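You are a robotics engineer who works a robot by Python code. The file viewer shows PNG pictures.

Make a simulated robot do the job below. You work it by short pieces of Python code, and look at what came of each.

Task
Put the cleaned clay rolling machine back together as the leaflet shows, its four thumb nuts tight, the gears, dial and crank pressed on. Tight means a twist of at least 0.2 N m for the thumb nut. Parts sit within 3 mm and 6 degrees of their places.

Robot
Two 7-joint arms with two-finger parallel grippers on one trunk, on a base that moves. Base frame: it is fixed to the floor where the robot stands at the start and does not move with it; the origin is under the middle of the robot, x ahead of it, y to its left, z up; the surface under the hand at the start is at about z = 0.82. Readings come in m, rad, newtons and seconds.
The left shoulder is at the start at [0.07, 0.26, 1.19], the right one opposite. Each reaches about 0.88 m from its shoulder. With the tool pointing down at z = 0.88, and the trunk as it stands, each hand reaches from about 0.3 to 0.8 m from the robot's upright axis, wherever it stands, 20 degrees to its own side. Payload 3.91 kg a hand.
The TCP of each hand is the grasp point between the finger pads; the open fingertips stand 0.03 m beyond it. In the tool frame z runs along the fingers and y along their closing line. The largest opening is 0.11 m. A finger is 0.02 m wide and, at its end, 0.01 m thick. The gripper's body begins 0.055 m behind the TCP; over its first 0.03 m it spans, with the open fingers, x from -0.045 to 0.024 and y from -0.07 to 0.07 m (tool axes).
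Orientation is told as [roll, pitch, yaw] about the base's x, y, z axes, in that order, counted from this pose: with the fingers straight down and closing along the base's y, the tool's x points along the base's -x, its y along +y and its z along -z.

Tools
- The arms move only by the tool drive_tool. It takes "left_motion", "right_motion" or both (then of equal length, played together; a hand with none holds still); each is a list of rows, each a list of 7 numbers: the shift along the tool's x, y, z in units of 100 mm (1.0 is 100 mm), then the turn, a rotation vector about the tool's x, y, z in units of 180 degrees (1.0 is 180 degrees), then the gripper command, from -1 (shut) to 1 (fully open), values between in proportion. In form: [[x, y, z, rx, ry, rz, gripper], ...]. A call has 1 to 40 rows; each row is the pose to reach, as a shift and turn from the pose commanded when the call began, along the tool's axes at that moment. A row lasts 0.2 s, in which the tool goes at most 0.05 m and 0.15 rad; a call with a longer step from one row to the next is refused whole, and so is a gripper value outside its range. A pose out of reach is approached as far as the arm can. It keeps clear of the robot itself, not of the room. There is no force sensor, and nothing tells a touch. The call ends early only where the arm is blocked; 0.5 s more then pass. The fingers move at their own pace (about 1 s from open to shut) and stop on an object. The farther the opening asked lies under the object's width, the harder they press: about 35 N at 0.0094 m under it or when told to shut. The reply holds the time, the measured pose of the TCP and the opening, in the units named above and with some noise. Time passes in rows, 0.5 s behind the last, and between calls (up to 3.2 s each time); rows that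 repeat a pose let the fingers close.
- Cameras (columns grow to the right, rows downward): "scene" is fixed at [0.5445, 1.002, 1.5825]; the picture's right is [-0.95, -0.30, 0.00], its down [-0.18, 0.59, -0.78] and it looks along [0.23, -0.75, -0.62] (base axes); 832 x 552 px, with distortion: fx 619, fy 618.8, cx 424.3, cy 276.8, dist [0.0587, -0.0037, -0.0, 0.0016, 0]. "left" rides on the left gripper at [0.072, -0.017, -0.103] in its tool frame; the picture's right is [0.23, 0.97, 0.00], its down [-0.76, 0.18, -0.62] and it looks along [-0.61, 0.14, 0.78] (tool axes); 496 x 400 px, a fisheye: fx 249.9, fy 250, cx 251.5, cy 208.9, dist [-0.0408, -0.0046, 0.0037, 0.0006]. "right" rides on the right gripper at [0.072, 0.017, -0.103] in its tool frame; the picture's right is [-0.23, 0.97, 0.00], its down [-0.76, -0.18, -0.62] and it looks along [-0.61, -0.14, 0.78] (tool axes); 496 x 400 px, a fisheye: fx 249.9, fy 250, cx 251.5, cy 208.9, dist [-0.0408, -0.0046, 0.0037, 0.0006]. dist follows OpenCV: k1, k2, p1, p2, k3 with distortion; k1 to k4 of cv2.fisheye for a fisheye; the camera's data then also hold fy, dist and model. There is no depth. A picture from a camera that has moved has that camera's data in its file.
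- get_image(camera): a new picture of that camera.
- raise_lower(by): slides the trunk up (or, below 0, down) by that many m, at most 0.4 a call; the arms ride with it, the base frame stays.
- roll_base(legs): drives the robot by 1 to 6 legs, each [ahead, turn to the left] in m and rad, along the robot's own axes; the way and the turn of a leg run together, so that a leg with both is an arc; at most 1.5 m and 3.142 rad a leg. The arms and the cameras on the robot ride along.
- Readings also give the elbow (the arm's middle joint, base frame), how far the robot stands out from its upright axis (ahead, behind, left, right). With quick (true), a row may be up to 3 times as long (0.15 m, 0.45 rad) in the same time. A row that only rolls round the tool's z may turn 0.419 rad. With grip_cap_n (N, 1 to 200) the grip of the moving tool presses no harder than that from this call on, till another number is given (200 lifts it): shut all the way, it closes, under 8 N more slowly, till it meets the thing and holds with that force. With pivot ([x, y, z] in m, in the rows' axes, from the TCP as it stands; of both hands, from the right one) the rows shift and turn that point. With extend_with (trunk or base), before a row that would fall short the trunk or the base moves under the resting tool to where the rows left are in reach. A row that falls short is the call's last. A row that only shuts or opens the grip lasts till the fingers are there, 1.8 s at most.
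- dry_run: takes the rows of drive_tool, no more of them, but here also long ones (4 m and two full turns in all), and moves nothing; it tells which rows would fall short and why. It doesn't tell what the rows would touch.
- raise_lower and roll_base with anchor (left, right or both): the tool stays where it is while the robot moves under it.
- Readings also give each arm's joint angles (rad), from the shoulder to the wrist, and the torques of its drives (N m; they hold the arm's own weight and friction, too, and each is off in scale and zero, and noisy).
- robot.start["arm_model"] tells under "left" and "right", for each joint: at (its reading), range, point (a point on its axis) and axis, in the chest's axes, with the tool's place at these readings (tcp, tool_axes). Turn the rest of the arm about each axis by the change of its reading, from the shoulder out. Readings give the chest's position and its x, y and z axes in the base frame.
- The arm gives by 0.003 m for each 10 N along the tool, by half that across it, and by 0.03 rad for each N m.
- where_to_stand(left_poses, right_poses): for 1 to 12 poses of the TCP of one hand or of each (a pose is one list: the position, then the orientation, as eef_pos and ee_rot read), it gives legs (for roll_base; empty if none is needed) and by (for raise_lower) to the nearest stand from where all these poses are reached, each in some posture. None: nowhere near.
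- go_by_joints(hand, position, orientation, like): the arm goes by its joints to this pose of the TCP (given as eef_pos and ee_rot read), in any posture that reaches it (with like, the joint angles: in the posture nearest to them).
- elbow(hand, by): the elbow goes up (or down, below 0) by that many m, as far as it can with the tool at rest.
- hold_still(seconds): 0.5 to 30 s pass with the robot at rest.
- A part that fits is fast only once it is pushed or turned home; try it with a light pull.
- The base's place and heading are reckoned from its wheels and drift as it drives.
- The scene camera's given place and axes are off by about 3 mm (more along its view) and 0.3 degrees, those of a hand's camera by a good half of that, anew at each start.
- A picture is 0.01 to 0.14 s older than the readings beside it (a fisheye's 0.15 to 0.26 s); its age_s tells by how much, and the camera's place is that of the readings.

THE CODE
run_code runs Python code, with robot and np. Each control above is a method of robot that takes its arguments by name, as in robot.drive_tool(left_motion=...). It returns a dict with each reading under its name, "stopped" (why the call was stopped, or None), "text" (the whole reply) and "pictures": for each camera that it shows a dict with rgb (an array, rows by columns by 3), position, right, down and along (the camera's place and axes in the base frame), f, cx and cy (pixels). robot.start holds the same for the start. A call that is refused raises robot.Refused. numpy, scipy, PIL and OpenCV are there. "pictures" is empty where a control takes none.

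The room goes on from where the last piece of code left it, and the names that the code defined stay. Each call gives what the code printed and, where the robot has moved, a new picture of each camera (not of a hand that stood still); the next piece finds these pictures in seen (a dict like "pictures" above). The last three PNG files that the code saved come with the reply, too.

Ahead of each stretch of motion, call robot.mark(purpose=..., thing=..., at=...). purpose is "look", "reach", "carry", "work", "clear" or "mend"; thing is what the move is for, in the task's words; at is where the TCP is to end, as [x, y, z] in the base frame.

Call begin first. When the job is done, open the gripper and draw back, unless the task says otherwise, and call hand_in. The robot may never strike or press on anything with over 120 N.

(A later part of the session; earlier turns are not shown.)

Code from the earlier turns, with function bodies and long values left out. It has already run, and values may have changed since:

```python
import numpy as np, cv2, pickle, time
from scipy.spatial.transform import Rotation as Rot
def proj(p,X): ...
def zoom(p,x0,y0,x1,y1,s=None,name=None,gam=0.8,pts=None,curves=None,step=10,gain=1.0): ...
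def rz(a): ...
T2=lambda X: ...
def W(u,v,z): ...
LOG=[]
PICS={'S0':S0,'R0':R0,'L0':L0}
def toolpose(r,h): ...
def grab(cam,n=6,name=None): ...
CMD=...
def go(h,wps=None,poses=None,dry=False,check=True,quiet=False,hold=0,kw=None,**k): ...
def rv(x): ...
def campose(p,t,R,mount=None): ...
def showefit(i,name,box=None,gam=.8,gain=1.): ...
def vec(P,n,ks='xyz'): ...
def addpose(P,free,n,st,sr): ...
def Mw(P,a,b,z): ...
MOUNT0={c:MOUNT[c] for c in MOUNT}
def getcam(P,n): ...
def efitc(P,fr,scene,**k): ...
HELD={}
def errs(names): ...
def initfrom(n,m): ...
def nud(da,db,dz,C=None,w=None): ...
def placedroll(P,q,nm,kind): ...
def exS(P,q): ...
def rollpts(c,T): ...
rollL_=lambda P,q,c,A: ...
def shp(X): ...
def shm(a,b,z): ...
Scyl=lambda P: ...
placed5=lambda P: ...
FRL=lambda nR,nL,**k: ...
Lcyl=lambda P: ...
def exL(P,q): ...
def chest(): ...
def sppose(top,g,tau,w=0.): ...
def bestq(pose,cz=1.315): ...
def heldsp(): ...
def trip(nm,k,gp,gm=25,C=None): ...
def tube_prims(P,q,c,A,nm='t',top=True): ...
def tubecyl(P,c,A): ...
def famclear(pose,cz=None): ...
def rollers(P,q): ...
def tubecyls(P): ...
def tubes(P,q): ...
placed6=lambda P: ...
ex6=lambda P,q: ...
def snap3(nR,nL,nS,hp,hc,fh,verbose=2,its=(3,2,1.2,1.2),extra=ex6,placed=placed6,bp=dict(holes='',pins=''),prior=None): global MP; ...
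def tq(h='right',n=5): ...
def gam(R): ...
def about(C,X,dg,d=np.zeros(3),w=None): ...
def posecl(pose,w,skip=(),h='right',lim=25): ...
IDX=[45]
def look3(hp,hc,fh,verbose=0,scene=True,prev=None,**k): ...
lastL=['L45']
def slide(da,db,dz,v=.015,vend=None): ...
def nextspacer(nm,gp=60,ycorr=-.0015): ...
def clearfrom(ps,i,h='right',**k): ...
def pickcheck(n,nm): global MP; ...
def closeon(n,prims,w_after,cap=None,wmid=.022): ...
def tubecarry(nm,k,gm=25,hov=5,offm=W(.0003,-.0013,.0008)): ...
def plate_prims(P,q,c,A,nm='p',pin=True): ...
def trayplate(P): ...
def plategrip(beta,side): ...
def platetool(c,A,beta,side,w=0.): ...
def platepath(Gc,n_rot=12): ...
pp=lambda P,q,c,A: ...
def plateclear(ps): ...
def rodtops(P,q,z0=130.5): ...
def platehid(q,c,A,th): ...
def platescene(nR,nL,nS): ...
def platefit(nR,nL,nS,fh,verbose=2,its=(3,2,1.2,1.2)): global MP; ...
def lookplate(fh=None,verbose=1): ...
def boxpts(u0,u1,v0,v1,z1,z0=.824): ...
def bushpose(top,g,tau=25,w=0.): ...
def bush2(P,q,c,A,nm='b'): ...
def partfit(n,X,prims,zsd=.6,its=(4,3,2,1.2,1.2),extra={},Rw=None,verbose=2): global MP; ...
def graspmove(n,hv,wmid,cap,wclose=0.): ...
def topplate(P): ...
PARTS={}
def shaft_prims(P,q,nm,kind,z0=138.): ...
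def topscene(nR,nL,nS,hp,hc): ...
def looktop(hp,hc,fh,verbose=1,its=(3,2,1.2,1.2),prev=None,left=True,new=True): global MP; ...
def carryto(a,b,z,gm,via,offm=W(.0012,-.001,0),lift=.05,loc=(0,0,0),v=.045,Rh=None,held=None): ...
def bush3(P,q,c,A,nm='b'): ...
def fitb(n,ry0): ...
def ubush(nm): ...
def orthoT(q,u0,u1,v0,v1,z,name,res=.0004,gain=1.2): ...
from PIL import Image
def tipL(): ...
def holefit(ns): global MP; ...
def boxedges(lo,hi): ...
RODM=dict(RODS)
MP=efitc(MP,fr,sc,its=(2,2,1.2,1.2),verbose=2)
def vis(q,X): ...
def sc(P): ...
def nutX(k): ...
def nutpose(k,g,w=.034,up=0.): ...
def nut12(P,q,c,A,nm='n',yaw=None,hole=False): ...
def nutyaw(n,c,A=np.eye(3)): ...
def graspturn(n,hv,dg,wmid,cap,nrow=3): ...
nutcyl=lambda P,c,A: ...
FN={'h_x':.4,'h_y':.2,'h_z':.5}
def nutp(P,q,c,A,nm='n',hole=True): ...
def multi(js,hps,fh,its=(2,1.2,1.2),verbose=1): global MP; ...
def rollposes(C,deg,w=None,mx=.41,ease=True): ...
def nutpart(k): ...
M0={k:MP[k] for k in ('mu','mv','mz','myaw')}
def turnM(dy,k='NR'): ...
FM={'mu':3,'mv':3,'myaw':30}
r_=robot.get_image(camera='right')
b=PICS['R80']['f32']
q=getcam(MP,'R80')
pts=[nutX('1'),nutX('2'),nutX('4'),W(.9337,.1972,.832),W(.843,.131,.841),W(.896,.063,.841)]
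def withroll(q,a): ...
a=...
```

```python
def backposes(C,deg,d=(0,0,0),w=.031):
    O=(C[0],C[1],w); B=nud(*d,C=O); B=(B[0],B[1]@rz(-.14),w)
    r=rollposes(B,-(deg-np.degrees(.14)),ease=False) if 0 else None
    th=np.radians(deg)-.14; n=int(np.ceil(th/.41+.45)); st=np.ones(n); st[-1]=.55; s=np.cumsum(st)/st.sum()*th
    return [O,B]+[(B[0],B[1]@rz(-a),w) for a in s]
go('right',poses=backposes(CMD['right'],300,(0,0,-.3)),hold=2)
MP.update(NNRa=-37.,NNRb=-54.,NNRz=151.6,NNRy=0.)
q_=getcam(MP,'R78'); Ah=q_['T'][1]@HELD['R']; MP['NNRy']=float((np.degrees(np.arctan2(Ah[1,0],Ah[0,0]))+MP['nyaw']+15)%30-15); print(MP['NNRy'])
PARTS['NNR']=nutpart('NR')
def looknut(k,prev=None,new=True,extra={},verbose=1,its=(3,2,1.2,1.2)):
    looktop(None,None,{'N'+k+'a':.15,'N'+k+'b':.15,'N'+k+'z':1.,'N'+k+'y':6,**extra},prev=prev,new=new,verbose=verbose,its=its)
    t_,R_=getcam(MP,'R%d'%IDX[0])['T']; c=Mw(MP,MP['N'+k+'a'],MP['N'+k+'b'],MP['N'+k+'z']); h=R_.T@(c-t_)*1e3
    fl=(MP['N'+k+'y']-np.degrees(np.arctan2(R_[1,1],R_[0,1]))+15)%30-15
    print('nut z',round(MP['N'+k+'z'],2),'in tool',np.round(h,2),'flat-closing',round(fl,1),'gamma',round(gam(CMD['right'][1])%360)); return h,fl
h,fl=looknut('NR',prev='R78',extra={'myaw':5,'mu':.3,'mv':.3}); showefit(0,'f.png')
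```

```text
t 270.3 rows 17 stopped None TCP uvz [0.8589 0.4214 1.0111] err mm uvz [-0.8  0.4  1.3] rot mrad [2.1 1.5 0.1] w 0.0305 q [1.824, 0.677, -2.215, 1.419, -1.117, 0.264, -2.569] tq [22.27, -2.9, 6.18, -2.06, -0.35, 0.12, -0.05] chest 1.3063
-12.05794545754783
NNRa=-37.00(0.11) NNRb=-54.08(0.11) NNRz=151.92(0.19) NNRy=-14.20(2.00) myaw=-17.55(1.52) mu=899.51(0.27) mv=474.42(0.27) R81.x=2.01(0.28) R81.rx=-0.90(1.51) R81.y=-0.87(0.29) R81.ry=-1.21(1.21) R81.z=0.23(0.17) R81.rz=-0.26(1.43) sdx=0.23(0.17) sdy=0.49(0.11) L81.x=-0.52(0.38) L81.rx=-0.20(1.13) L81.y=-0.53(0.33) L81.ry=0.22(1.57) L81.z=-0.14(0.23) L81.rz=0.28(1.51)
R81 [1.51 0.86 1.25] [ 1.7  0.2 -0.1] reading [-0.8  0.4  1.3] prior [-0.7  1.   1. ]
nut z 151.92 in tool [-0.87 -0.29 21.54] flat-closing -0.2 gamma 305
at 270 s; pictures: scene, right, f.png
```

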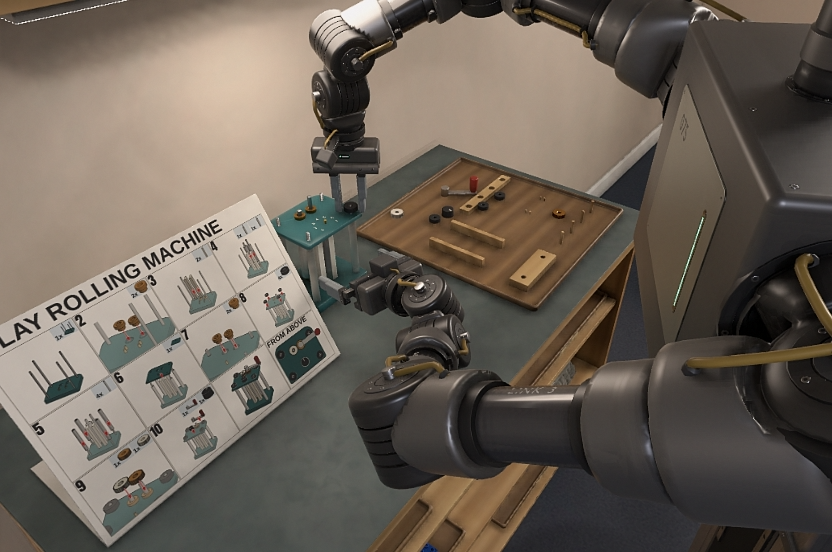

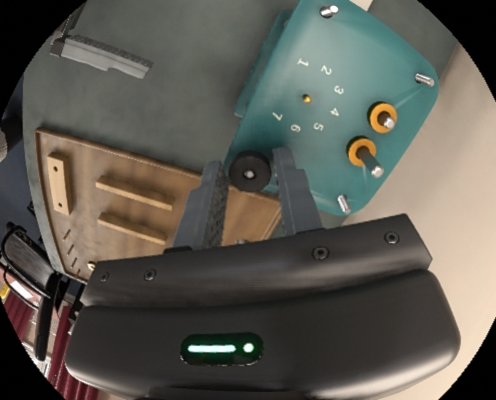

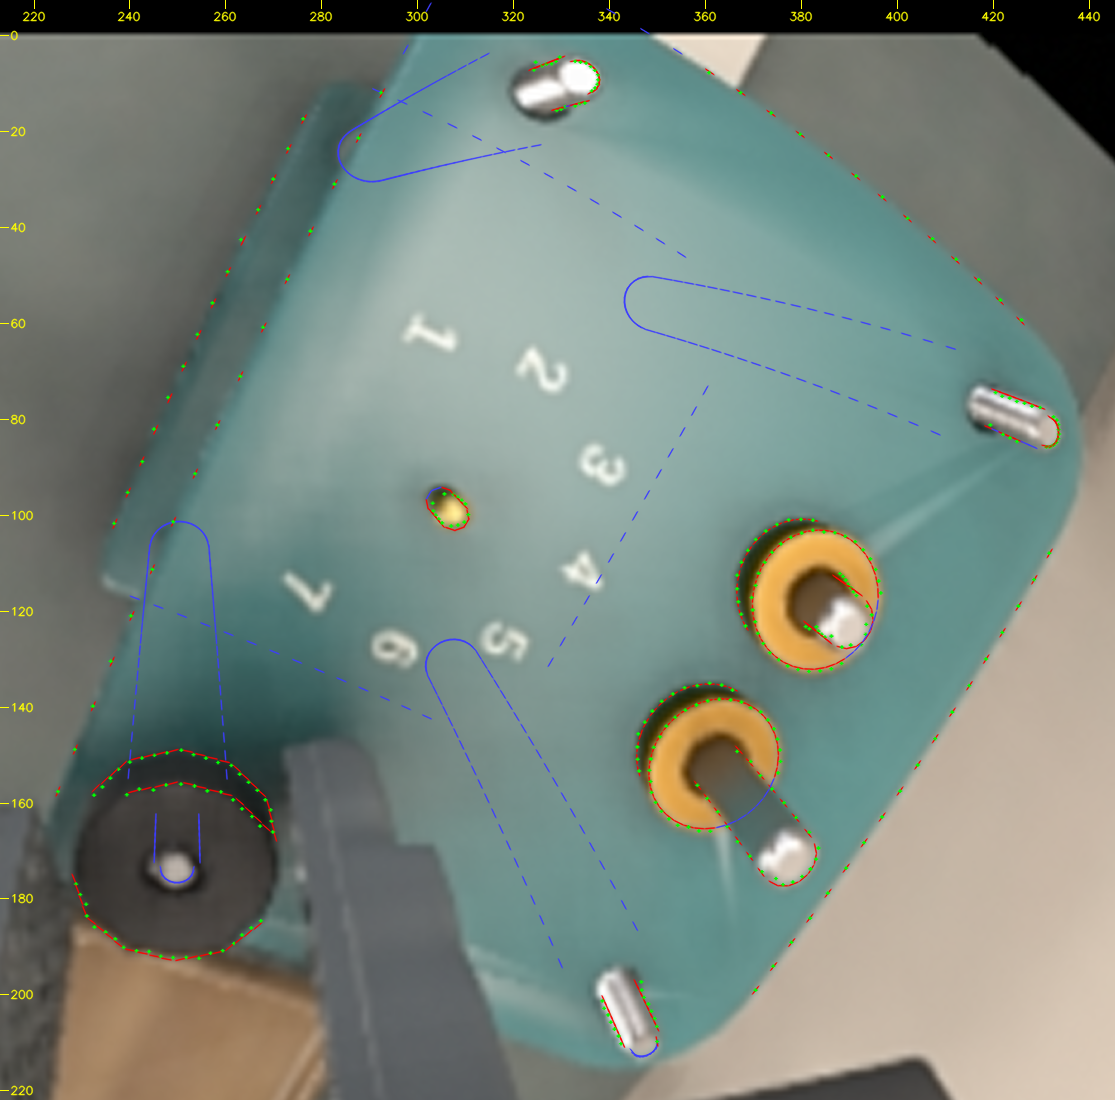

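```python
def stroke(deg=300,cap=10,hold=0):
    C=CMD['right']; S=(C[0],C[1],0.)
    r=go('right',poses=[S]+rollposes(S,deg),hold=hold,kw=dict(grip_cap_n=cap)); return r['right_joint torques'][6]
def back(deg=300,d=(0,0,-.8),hold=0): return go('right',poses=backposes(CMD['right'],deg,d),hold=hold)
for i in range(3):
    tq=stroke()
    if abs(tq)>.2: print('torque!',tq); break
    back(d=(0,0,-1.3 if i==0 else -.8),hold=2 if i==2 else 0)
else:
    MP['NNRz']=149.5; h,fl=looknut('NR',prev='R81',extra={'myaw':5,'mu':.3,'mv':.3}); showefit(0,'f.png',(210,120,290,200),gain=1.8); showefit(1,'g.png',(140,150,220,220))
```

```text
t 274.4 rows 15 stopped None TCP uvz [0.8601 0.4221 1.0106] err mm uvz [0.3 1.1 0.8] rot mrad [-2.9  0.3 -2.1] w 0.0244 q [1.716, 0.714, -1.993, 1.375, -1.272, 0.166, 2.594] tq [21.8, -1.98, 6.89, -1.22, -0.35, 0.2, -0.04] chest 1.3064
t 278.1 rows 15 stopped None TCP uvz [0.8602 0.4206 1.009 ] err mm uvz [ 0.4 -0.4  0.5] rot mrad [2.1 1.5 2.1] w 0.0303 q [1.81, 0.684, -2.199, 1.414, -1.122, 0.251, -2.58] tq [22.57, -3.14, 6.42, -1.92, -0.25, 0.23, -0.03] chest 1.3068
t 282.2 rows 15 stopped None TCP uvz [0.8602 0.4208 1.0097] err mm uvz [ 0.5 -0.2  1.2] rot mrad [-2.   1.4 -0.1] w 0.0248 q [1.73, 0.712, -2.019, 1.381, -1.257, 0.18, 2.601] tq [22.83, -1.53, 6.59, -1.53, -1.13, 0.25, -0.01] chest 1.3055
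t 286.0 rows 15 stopped None TCP uvz [0.8601 0.4205 1.0092] err mm uvz [ 0.4 -0.6  1.5] rot mrad [ 2.1  1.5 -1.9] w 0.0306 q [1.808, 0.682, -2.204, 1.414, -1.119, 0.253, -2.574] tq [22.05, -2.21, 6.25, -1.68, -0.26, 0.06, -0.01] chest 1.3082
t 290.3 rows 15 stopped None TCP uvz [0.8596 0.4214 1.0082] err mm uvz [-0.2  0.4  0.5] rot mrad [-0.8 -0.5 -2.1] w 0.0246 q [1.724, 0.712, -2.018, 1.381, -1.251, 0.173, 2.604] tq [22.7, -3.3, 7.8, -1.15, 0.04, 0.31, -0.12] chest 1.3062
t 294.4 rows 17 stopped None TCP uvz [0.8587 0.4206 1.0081] err mm uvz [-1.  -0.4  1.2] rot mrad [ 0.6 -3.3 -1.9] w 0.0307 q [1.799, 0.682, -2.189, 1.415, -1.127, 0.239, -2.574] tq [22.88, -3.05, 6.7, -1.68, -0.28, 0.18, -0.03] chest 1.3092
NNRa=-37.01(0.11) NNRb=-54.09(0.11) NNRz=149.18(0.18) NNRy=-11.69(2.21) myaw=-18.75(1.52) mu=899.29(0.27) mv=474.36(0.27) R82.x=2.36(0.28) R82.rx=-1.22(1.49) R82.y=-0.40(0.29) R82.ry=-0.71(1.11) R82.z=-0.41(0.15) R82.rz=-0.21(1.43) sdx=0.23(0.17) sdy=0.42(0.11) L82.x=-1.29(0.38) L82.rx=0.07(1.13) L82.y=-0.06(0.33) L82.ry=0.05(1.58) L82.z=0.39(0.24) L82.rz=0.12(1.53)
R82 [0.9  0.67 0.29] [ 0.1 -3.7 -1.3] reading [-1.  -0.4  1.2] prior [-1.5  0.3  0.7]
nut z 149.18 in tool [-0.85  0.02 20.43] flat-closing 2.4 gamma 305
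at 294 s; pictures: scene, right, f.png, g.png
```

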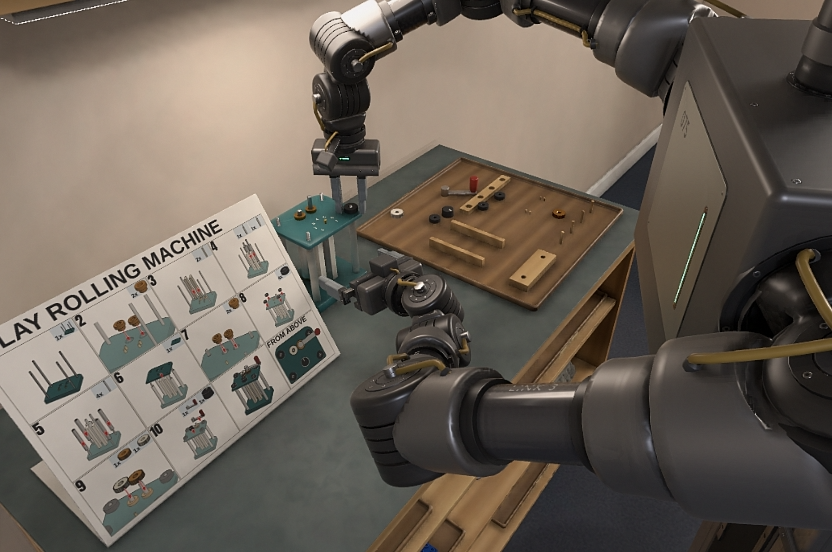

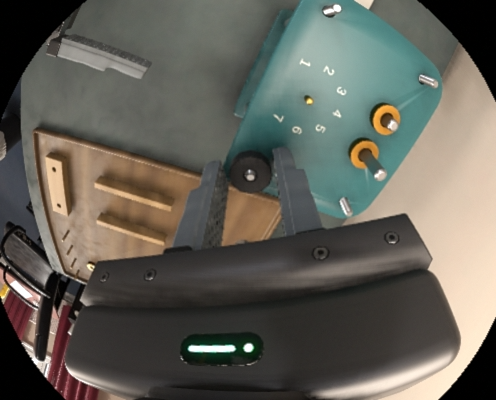

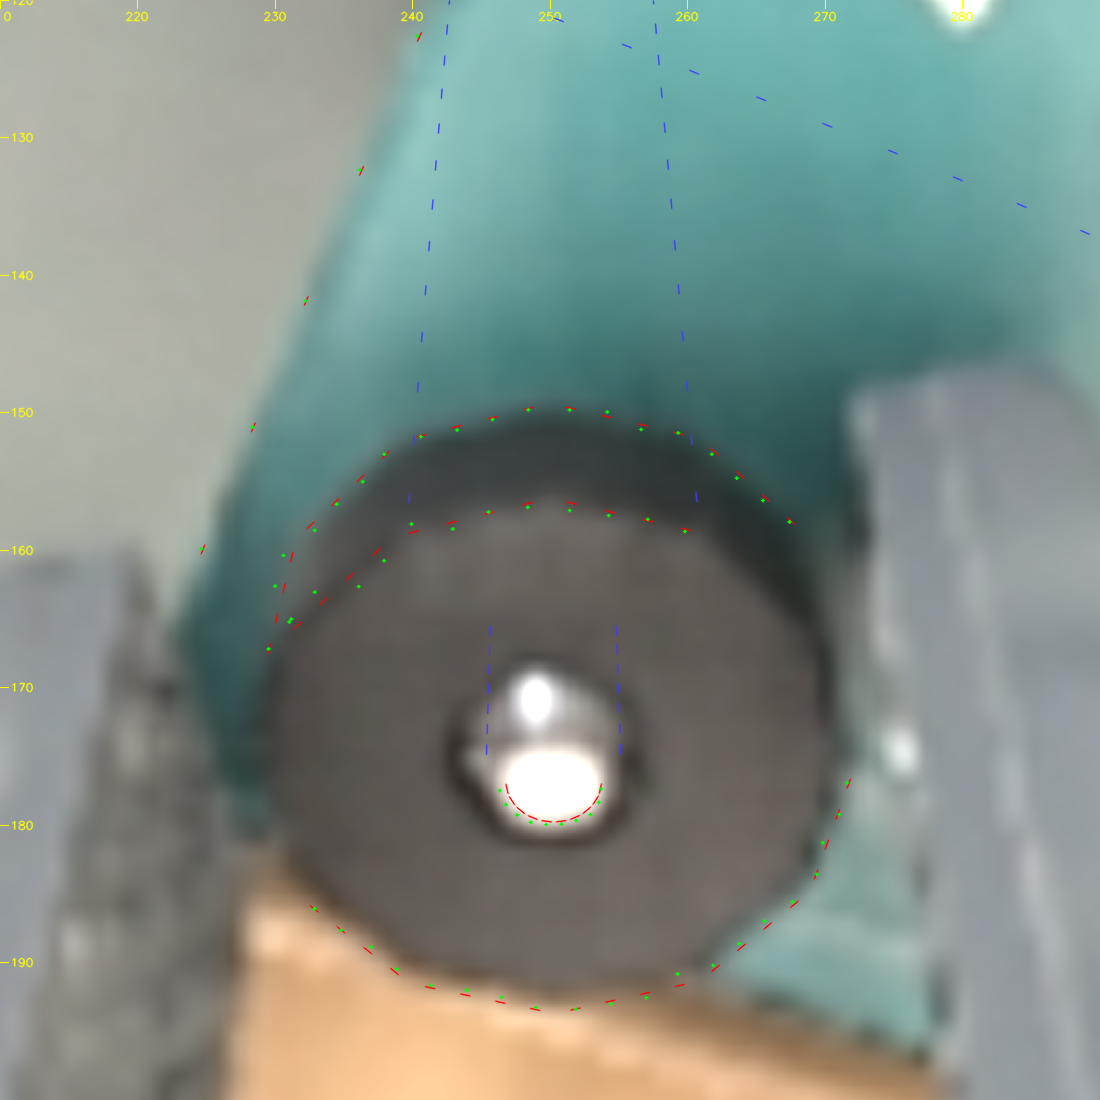

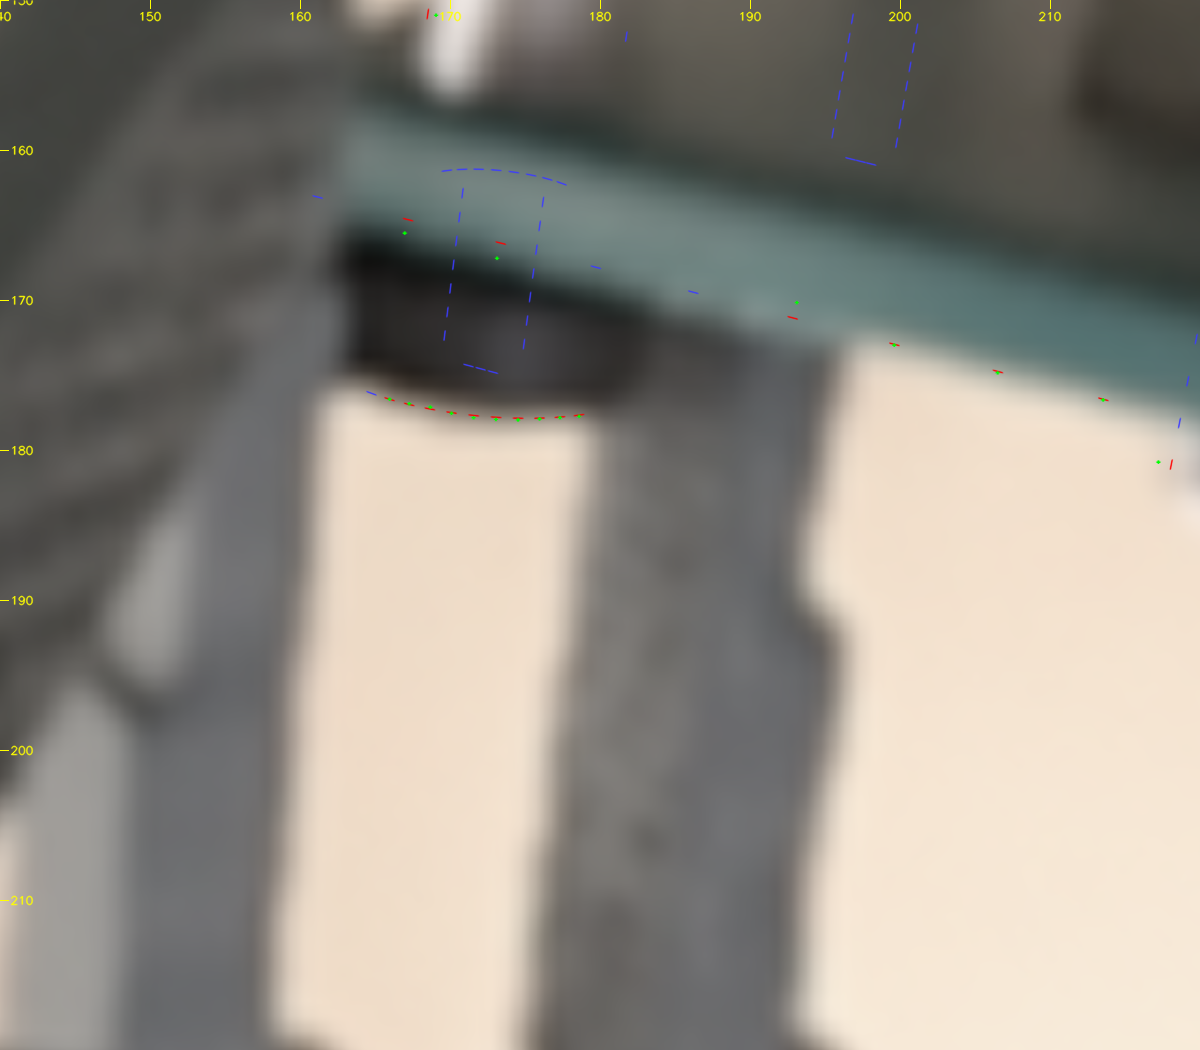

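```python
def feel(total=300,step=100,cap=8,thr=.09,close=True):
    done=0
    while done<total-.1:
        C=CMD['right']; S=(C[0],C[1],0.); d=min(step,total-done)
        r=go('right',poses=([S] if C[2]>0 else [])+rollposes(S,d),kw=dict(grip_cap_n=cap)); done+=d
        tq=r['right_joint torques'][6]+.045
        if abs(tq)>thr: print('seated? after',done,'tq',round(tq,2)); return done,tq
    return done,0
print(feel(300,100))
```

```text
t 296.9 rows 7 stopped None TCP uvz [0.8591 0.4204 1.0076] err mm uvz [-0.7 -0.6  0.7] rot mrad [-1.9 -0.2 -1.6] w 0.0246 q [1.756, 0.705, -2.061, 1.395, -1.232, 0.197, -0.873] tq [23.08, -3.28, 7.41, -1.13, 0.03, 0.26, -0.15] chest 1.3027
seated? after 100 tq -0.1
(100, -0.105)
at 297 s; pictures: scene, right
```

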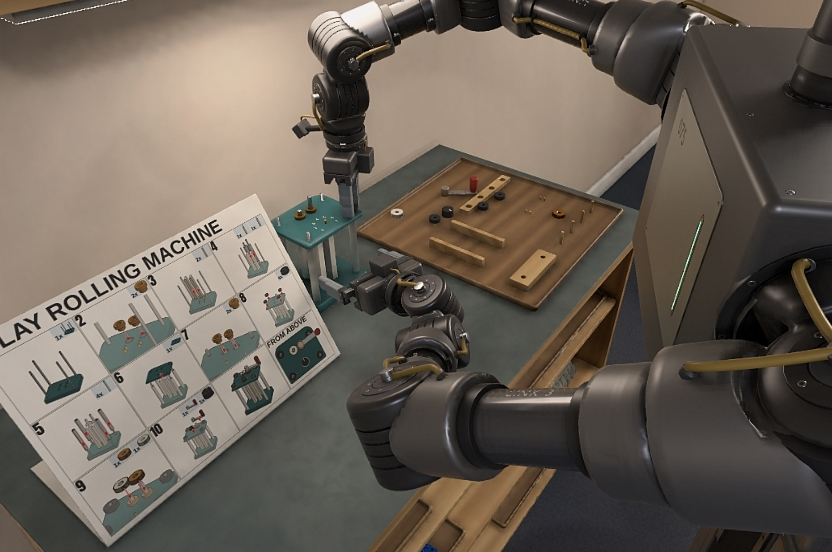

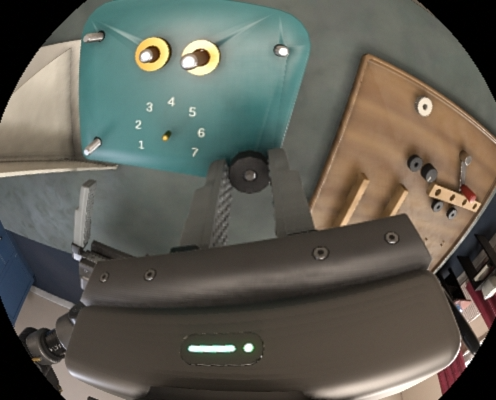

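```python
def feel(total=300,step=100,cap=8,thr=.09):
    done=0
    while done<total-.1:
        C=CMD['right']; S=(C[0],C[1],0.); d=min(step,total-done)
        r=go('right',poses=([S] if C[2]>0 else [])+rollposes(S,d),kw=dict(grip_cap_n=cap)); done+=d
        tq=r['right_joint torques'][6]+.05
        if tq>thr: print('seated? after',done,'tq',round(tq,2)); return done,tq
    return done,0
print(feel(200,100))
```

```text
t 298.5 rows 6 stopped None TCP uvz [0.86   0.4207 1.0063] err mm uvz [ 0.3 -0.3 -0.6] rot mrad [ 3.6  1.1 -1.4] w 0.0246 q [1.723, 0.717, -1.995, 1.382, -1.271, 0.169, 0.85] tq [23.49, -2.11, 7.16, -1.53, -0.35, -0.08, -0.12] chest 1.3023
t 300.5 rows 6 stopped None TCP uvz [0.86   0.4206 1.0067] err mm uvz [ 0.3 -0.4 -0.2] rot mrad [ 3.1  0.8 -6.1] w 0.0251 q [1.709, 0.719, -1.972, 1.374, -1.286, 0.161, 2.59] tq [22.96, -1.11, 6.67, -0.69, -0.28, 0.04, -0.13] chest 1.3039
(200, 0)
at 301 s; pictures: scene, right
```

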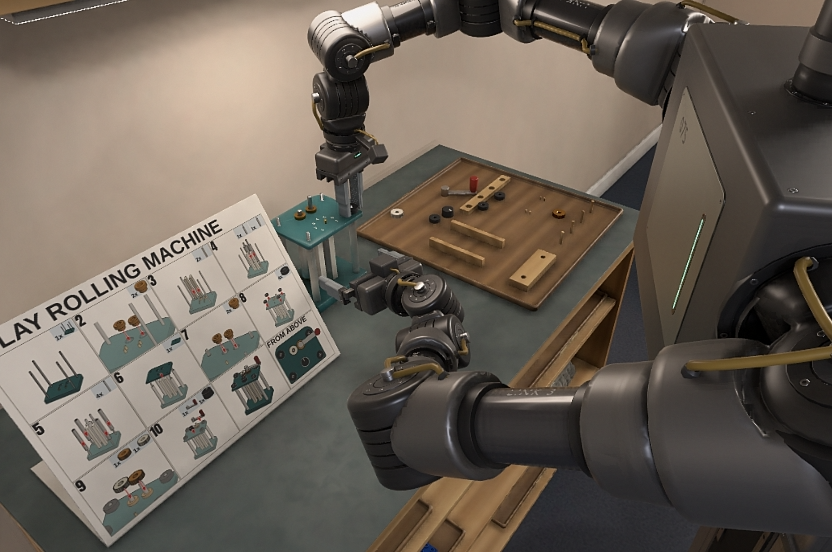

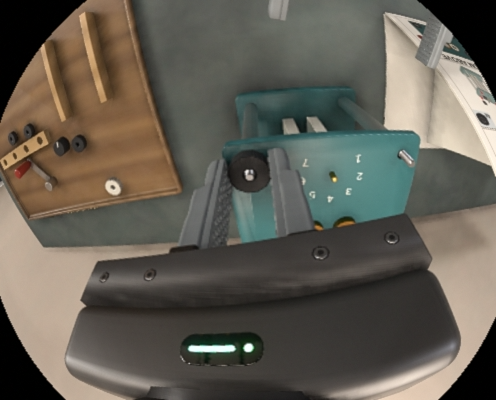

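```python
T7=np.array([(r['right_joint torques'][6],r['right_joint angles'][6]) for r in LOG if 'right_joint torques' in r]); print(T7[:-14,0].mean(),T7[:-14,0].std(),T7[-16:,0])
def lookroll(k,prev=None,r0=0.,extra={},its=(5,4,3,2,1.2,1.2),verbose=1):
    """as looknut, for a picture taken while the wrist may still have been rolling"""
    global MP
    i=IDX[0]; IDX[0]=j=i+1; nR,nL,nS='R%d'%j,'L%d'%j,'S%d'%j
    grab('right',5,nR); grab('scene',8,nS); grab('left',4,nL); initfrom(nR,prev or 'R%d'%i); initfrom(nL,lastL[0]); lastL[0]=nL; MP[nR+'.rz']+=r0
    return refit(k,extra,its,verbose)
def refit(k,extra={},its=(5,4,3,2,1.2,1.2),verbose=1):
    global MP
    j=IDX[0]; nR,nL,nS='R%d'%j,'L%d'%j,'S%d'%j
    fr={'N'+k+'a':.15,'N'+k+'b':.15,'N'+k+'z':1.,'N'+k+'y':8,'sdx':1,'sdy':1,**extra}; addpose(MP,fr,nR,.8,1.8); addpose(MP,fr,nL,1.5,1.8); fr[nR+'.rz']=40
    MP=efitc(MP,fr,topscene(nR,nL,nS,None,None),verbose=verbose,its=its); errs([nR])
    t_,R_=getcam(MP,nR)['T']; c=Mw(MP,MP['N'+k+'a'],MP['N'+k+'b'],MP['N'+k+'z']); h=R_.T@(c-t_)*1e3
    fl=(MP['N'+k+'y']-np.degrees(np.arctan2(R_[1,1],R_[0,1]))+15)%30-15
    print('nut z',round(MP['N'+k+'z'],2),'in tool',np.round(h,2),'flat-closing',round(fl,1),'gamma',round(gam(CMD['right'][1])%360)); return h,fl
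MP['NNRz']=148.4
h,fl=lookroll('NR',prev='R80',extra={'myaw':8,'mu':.4,'mv':.4}); showefit(0,'f.png',(215,80,425,215),gain=1.5); print(nutyaw('R83',Mw(MP,-37,-54,MP['NNRz'])))
```

```text
-0.05895238095238096 0.03697937158609506 [-0.04 -0.05 -0.01 -0.02 -0.01 -0.08 -0.05 -0.04 -0.03 -0.01 -0.01 -0.12 -0.03 -0.15 -0.12 -0.13]
NNRa=-37.06(0.12) NNRb=-54.11(0.12) NNRz=148.49(0.23) NNRy=-16.84(2.77) sdx=0.15(0.20) sdy=0.35(0.13) myaw=-18.58(2.15) mu=899.03(0.35) mv=474.25(0.34) R83.x=1.26(0.38) R83.rx=0.36(1.05) R83.y=-0.30(0.37) R83.ry=-0.52(1.14) R83.z=0.13(0.23) R83.rz=1.82(2.71) L83.x=-0.55(0.45) L83.rx=0.40(1.12) L83.y=0.32(0.40) L83.ry=0.12(1.58) L83.z=0.40(0.24) L83.rz=0.56(1.62)
R83 [0.48 0.25 0.18] [ 2.5  1.4 -3.9] reading [ 0.3 -0.4 -0.2] prior [-0.8  0.1  0. ]
nut z 148.49 in tool [-0.68 -0.5  21.01] flat-closing -2.6 gamma 5
flats [(np.float64(9.4), np.float64(0.15)), (np.float64(9.4), np.float64(0.17)), (np.float64(8.4), np.float64(0.14))]
9.072738150267499
at 301 s; pictures: f.png
```

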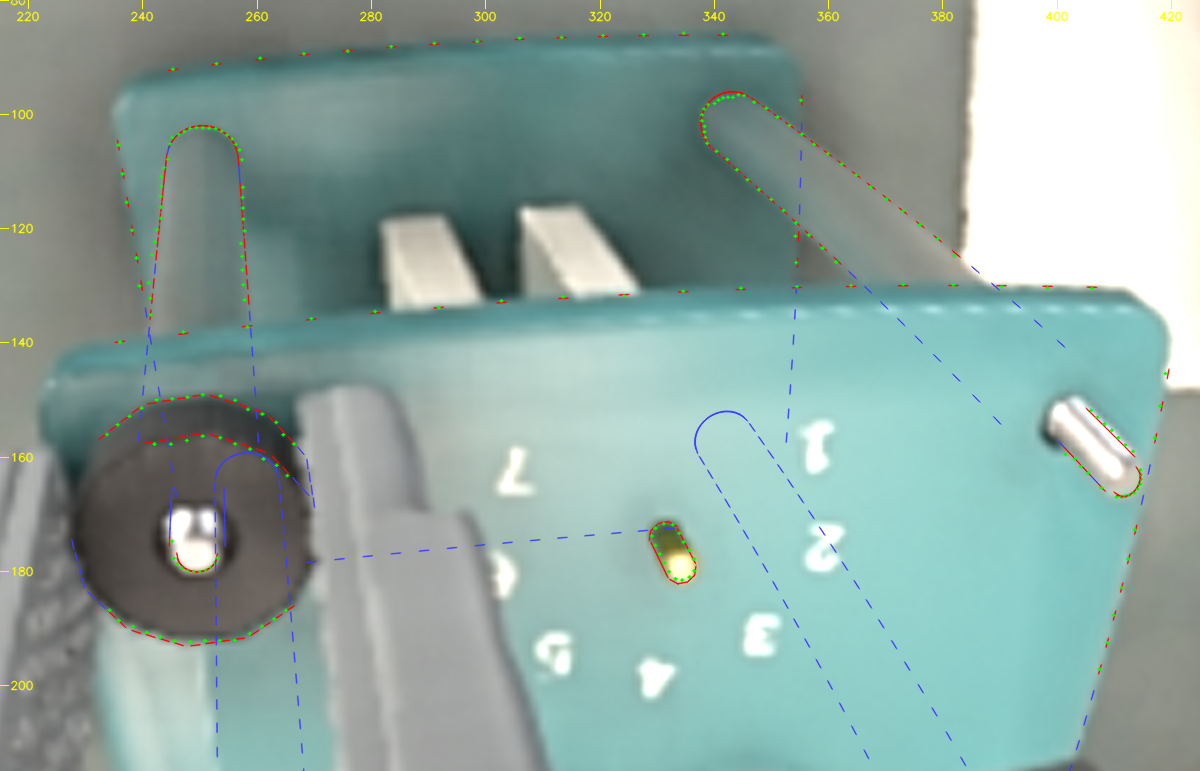

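```python
go('right',poses=backposes(CMD['right'],54,(0,0,0)))
def tighten(step=3.,cap=25,target=.36,mx=30,first=None):
    done=0; out=[]
    while done<mx:
        C=CMD['right']; S=(C[0],C[1],0.); d=first if (first and not done) else step
        ps=[(S[0],S[1]@rz(np.radians(d)*s),0.) for s in ((.6,1.) if d<8 else (.4,.8,1.))]
        r=go('right',poses=([S] if C[2]>0 else [])+ps,kw=dict(grip_cap_n=cap),quiet=True); done+=d
        p,R=toolpose(r,'right'); lag=-Rot.from_matrix(CMD['right'][1].T@R).as_rotvec()[2]; tq=r['right_joint torques'][6]+.059
        print('turned',done,'tq',round(tq,2),'lag mrad',round(lag*1e3,1),'w',r['right_gripper_width'],'j7',r['right_joint angles'][6],r['right_joint torques']); out.append(tq)
        if tq>target: break
    return out
tighten(mx=9)
MP['NNRy']=9.
h,fl=lookroll('NR',prev='R83',extra={'myaw':8,'mu':.4,'mv':.4}); showefit(0,'f.png',gain=1.5)
```

```text
t 302.4 rows 5 stopped None TCP uvz [0.8603 0.4208 1.0073] err mm uvz [ 0.6 -0.2  0.4] rot mrad [3.  1.8 0.4] w 0.0313 q [1.796, 0.693, -2.147, 1.408, -1.169, 0.236, 1.7] tq [22.89, -2.14, 6.27, -1.2, -0.24, 0.07, -0.06] chest 1.3018
turned 3.0 tq 0.09 lag mrad 5.8 w 0.0242 j7 1.742 [22.15, -3.08, 7.69, -1.13, 0.59, 0.38, 0.03]
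turned 6.0 tq 0.19 lag mrad 6.1 w 0.0242 j7 1.787 [21.62, -3.1, 7.58, -1.44, 0.37, 0.29, 0.13]
turned 9.0 tq 0.18 lag mrad 5.5 w 0.0242 j7 1.84 [21.22, -3.18, 7.18, -1.12, -0.14, 0.55, 0.12]
NNRa=-37.03(0.14) NNRb=-54.10(0.13) NNRz=148.42(0.36) NNRy=5.76(3.19) sdx=0.15(0.21) sdy=0.34(0.13) myaw=-17.76(2.18) mu=899.01(0.35) mv=474.26(0.35) R84.x=0.61(0.42) R84.rx=0.46(1.26) R84.y=-0.23(0.39) R84.ry=-2.29(1.33) R84.z=-0.14(0.48) R84.rz=22.68(3.18) L84.x=-2.05(0.44) L84.rx=-0.50(1.14) L84.y=-0.50(0.40) L84.ry=0.56(1.59) L84.z=0.06(0.24) L84.rz=0.23(1.62)
R84 [-0.36 -1.04  0.33] [ 2.4  1.6 28.2] reading [-0.7 -1.  -0.1] prior [-1.  -1.   0.5]
nut z 148.42 in tool [-1.66 -0.73 21.22] flat-closing 3.2 gamma 50
at 305 s; pictures: scene, right, f.png
```

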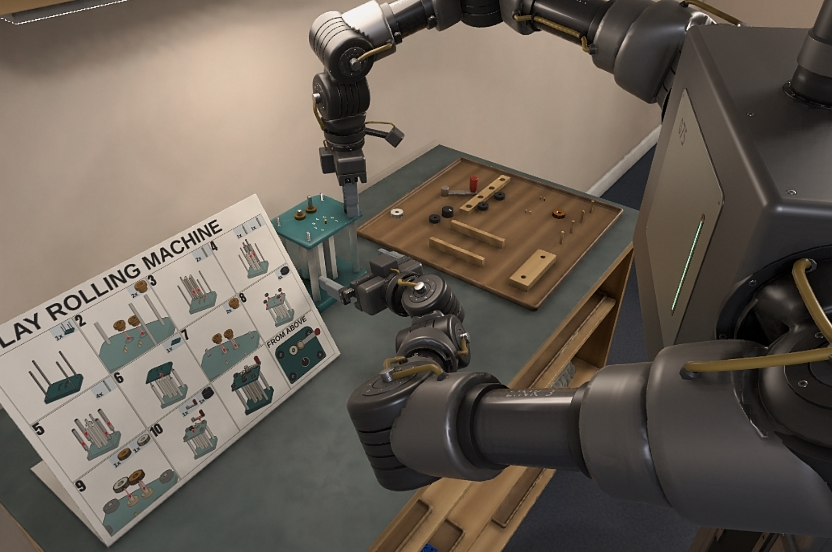

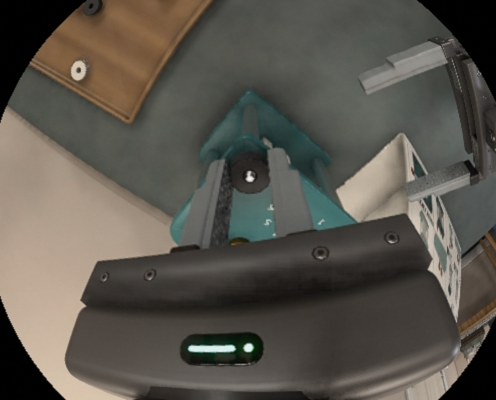

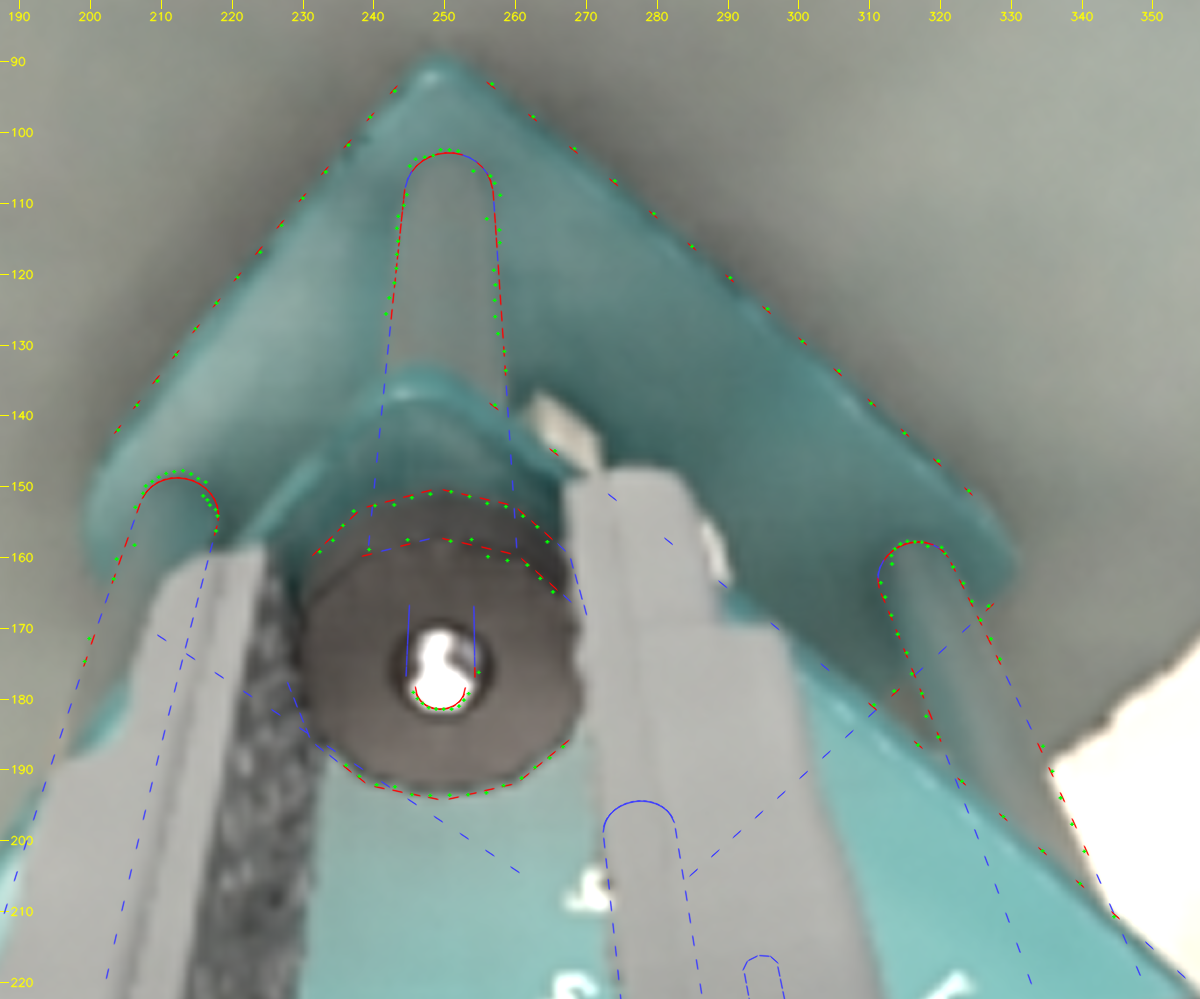

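```python
tighten(step=6,mx=24,target=.33)
MP['NNRy']=float(np.degrees(np.arctan2(CMD['right'][1][1,1],CMD['right'][1][0,1]))+2)
h,fl=lookroll('NR',prev='R84',extra={'myaw':12,'mu':.6,'mv':.6}); showefit(0,'f.png',gain=1.5)
```

```text
turned 6 tq 0.2 lag mrad 5.2 w 0.0242 j7 1.934 [22.08, -2.13, 6.83, -1.53, -0.34, 0.07, 0.14]
turned 12 tq 0.26 lag mrad 3.0 w 0.0242 j7 2.037 [22.27, -2.43, 6.1, -1.59, -0.47, 0.02, 0.2]
turned 18 tq 0.25 lag mrad 5.7 w 0.0242 j7 2.145 [22.4, -2.85, 7.87, -1.44, 0.34, 0.25, 0.19]
turned 24 tq 0.15 lag mrad 5.4 w 0.0242 j7 2.25 [21.74, -2.31, 7.16, -1.07, 0.07, 0.58, 0.09]
NNRa=-37.06(0.14) NNRb=-54.05(0.13) NNRz=148.20(0.33) NNRy=98.89(2.92) sdx=0.23(0.26) sdy=0.22(0.16) myaw=-19.32(2.23) mu=898.81(0.45) mv=474.52(0.45) R85.x=0.45(0.49) R85.rx=1.15(1.15) R85.y=-0.73(0.46) R85.ry=-2.12(1.28) R85.z=-0.11(0.39) R85.rz=5.32(3.06) L85.x=-1.11(0.52) L85.rx=-0.29(1.13) L85.y=-0.50(0.49) L85.ry=0.33(1.56) L85.z=0.26(0.24) L85.rz=0.09(1.63)
R85 [-0.73  0.01 -0.03] [ 2.7 -2.2 10.8] reading [-1.4 -0.1 -0.2] prior [-1.4  0.6  0.1]
nut z 148.2 in tool [-1.49 -0.57 21.09] flat-closing 1.3 gamma 26
at 309 s; pictures: scene, right, f.png
```

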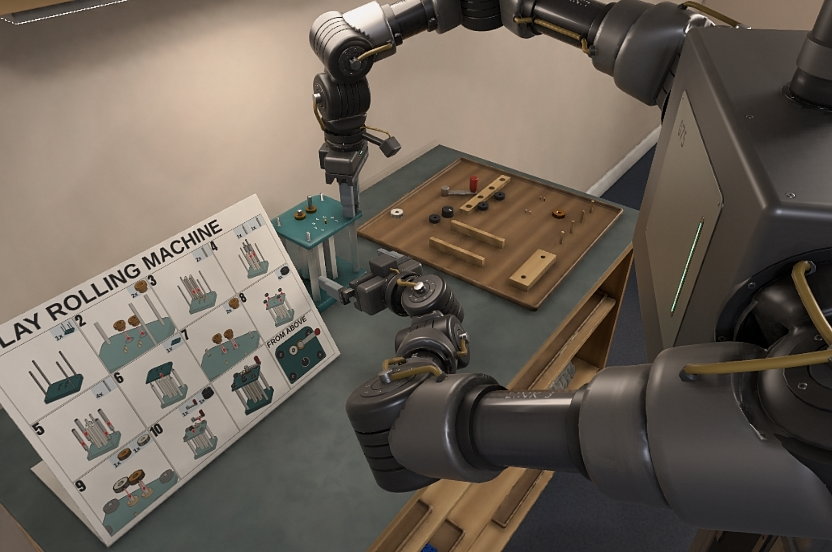

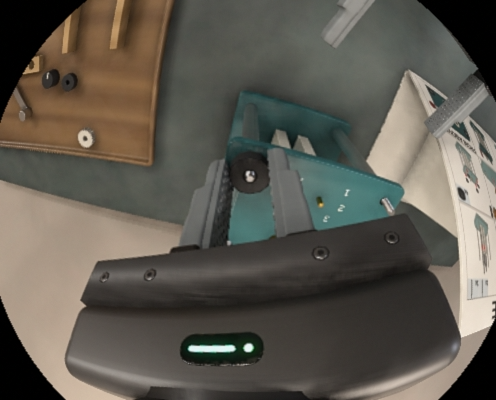

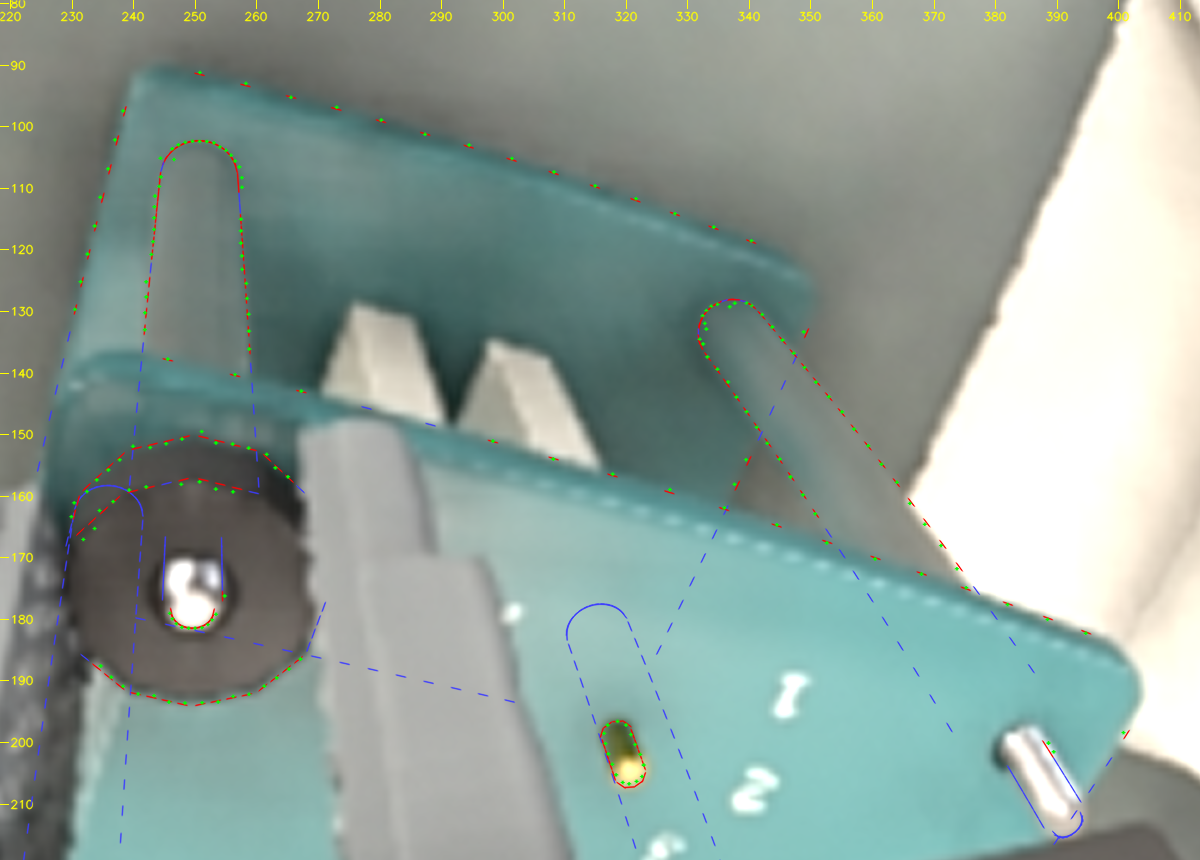

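```python
tighten(step=10,mx=30,target=.34)
MP['NNRy']=float(np.degrees(np.arctan2(CMD['right'][1][1,1],CMD['right'][1][0,1]))+2)
h,fl=lookroll('NR',prev='R85',extra={'myaw':12,'mu':.6,'mv':.6}); showefit(0,'f.png',gain=1.5)
```

```text
turned 10 tq 0.26 lag mrad 0.9 w 0.0243 j7 2.41 [22.68, -1.66, 7.15, -2.25, 0.08, -0.34, 0.2]
turned 20 tq 0.26 lag mrad 10.5 w 0.0243 j7 2.566 [22.67, -2.89, 7.79, -1.62, 0.31, -0.2, 0.2]
turned 30 tq 0.19 lag mrad 3.0 w 0.0243 j7 2.744 [22.44, -1.12, 7.14, -0.99, -0.06, 0.02, 0.13]
NNRa=-37.12(0.12) NNRb=-54.03(0.12) NNRz=148.52(0.21) NNRy=69.13(2.61) sdx=-0.02(0.26) sdy=0.20(0.16) myaw=-18.85(2.23) mu=898.49(0.45) mv=474.46(0.45) R86.x=0.72(0.46) R86.rx=0.03(1.04) R86.y=-0.30(0.46) R86.ry=-0.88(1.11) R86.z=0.03(0.22) R86.rz=10.87(2.81) L86.x=-0.33(0.52) L86.rx=0.05(1.13) L86.y=0.12(0.49) L86.ry=-0.10(1.57) L86.z=1.04(0.24) L86.rz=0.47(1.63)
R86 [-0.74  0.7   0.16] [ 2.1  3.6 14.6] reading [-1.2  0.4 -0.3] prior [-1.5  0.8  0.1]
nut z 148.52 in tool [-1.4  -0.5  20.95] flat-closing 1.3 gamma 356
at 311 s; pictures: scene, right, f.png
```

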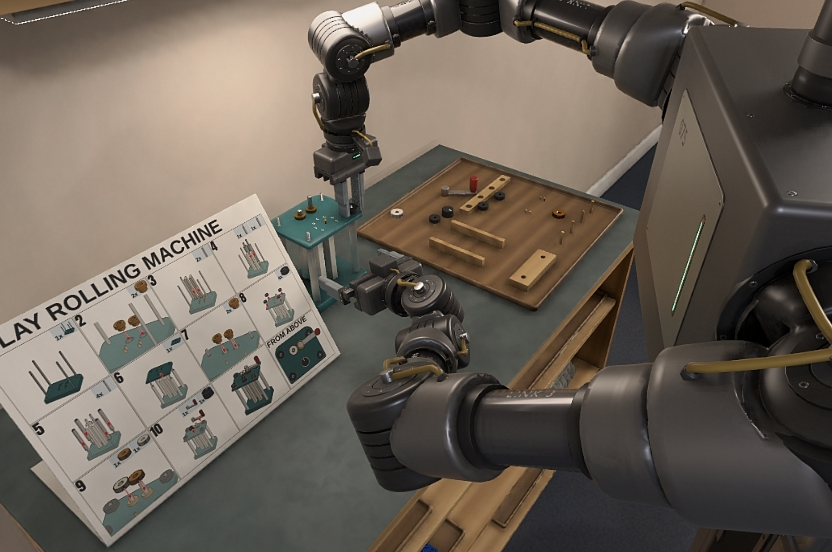

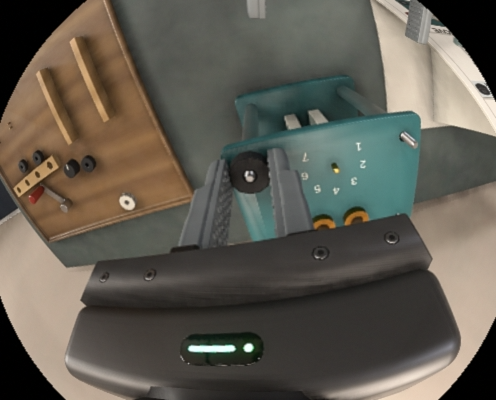

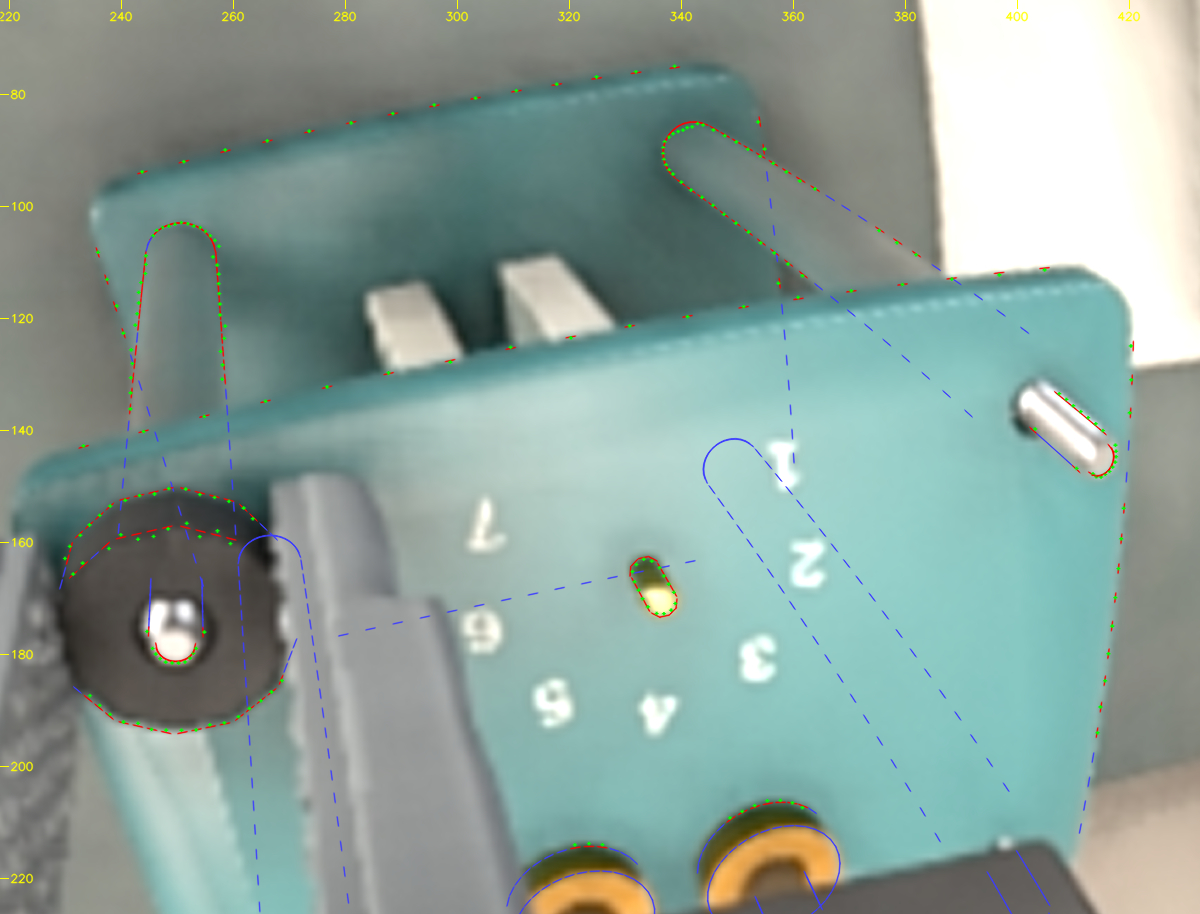

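```python
go('right',poses=backposes(CMD['right'],120,(0,0,0)))
tighten(step=15,mx=60,target=.36,cap=20)
MP['NNRy']=float(np.degrees(np.arctan2(CMD['right'][1][1,1],CMD['right'][1][0,1]))+2)
h,fl=lookroll('NR',prev='R84',extra={'myaw':12,'mu':.6,'mv':.6}); showefit(0,'f.png',gain=1.5); print(nutyaw('R%d'%IDX[0],Mw(MP,-37,-54,MP['NNRz'])))
```

```text
t 313.8 rows 8 stopped None TCP uvz [0.8599 0.4213 1.0073] err mm uvz [0.2 0.3 0.4] rot mrad [-3.6  1.1  1.6] w 0.0314 q [1.817, 0.682, -2.197, 1.419, -1.134, 0.251, 0.723] tq [22.91, -2.51, 6.32, -1.46, -0.3, 0.03, -0.01] chest 1.3024
turned 15 tq 0.21 lag mrad 7.4 w 0.0248 j7 0.963 [21.61, -3.31, 6.83, -1.23, -0.19, 0.43, 0.15]
turned 30 tq 0.2 lag mrad 7.2 w 0.0251 j7 1.206 [22.02, -2.33, 6.6, -1.79, -0.23, -0.07, 0.14]
turned 45 tq 0.17 lag mrad 1.0 w 0.0245 j7 1.452 [22.92, -2.99, 7.65, -0.66, 0.48, -0.03, 0.11]
turned 60 tq 0.19 lag mrad 4.8 w 0.0243 j7 1.709 [21.69, -1.23, 6.52, -0.43, -0.72, 0.45, 0.13]
NNRa=-37.12(0.14) NNRb=-54.01(0.13) NNRz=148.30(0.38) NNRy=133.69(2.86) sdx=0.05(0.26) sdy=0.16(0.16) myaw=-19.80(2.19) mu=898.42(0.45) mv=474.45(0.45) R87.x=0.37(0.49) R87.rx=0.65(1.26) R87.y=-0.29(0.47) R87.ry=-2.32(1.41) R87.z=-0.31(0.49) R87.rz=10.80(3.19) L87.x=-1.12(0.52) L87.rx=0.00(1.13) L87.y=-0.10(0.49) L87.ry=0.02(1.57) L87.z=0.19(0.24) L87.rz=0.26(1.63)
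R87 [-0.11  0.74 -0.31] [-1.8 -3.6 15.7] reading [-0.6  1.4 -0.6] prior [-0.6  0.9 -0. ]
nut z 148.3 in tool [ 0.15 -0.67 20.71] flat-closing 5.8 gamma 56
flats [(np.float64(14.6), np.float64(0.16)), (np.float64(-10.4), np.float64(0.13)), (np.float64(-13.8), np.float64(0.1))]
-13.377718275761358
at 319 s; pictures: scene, right, f.png
```

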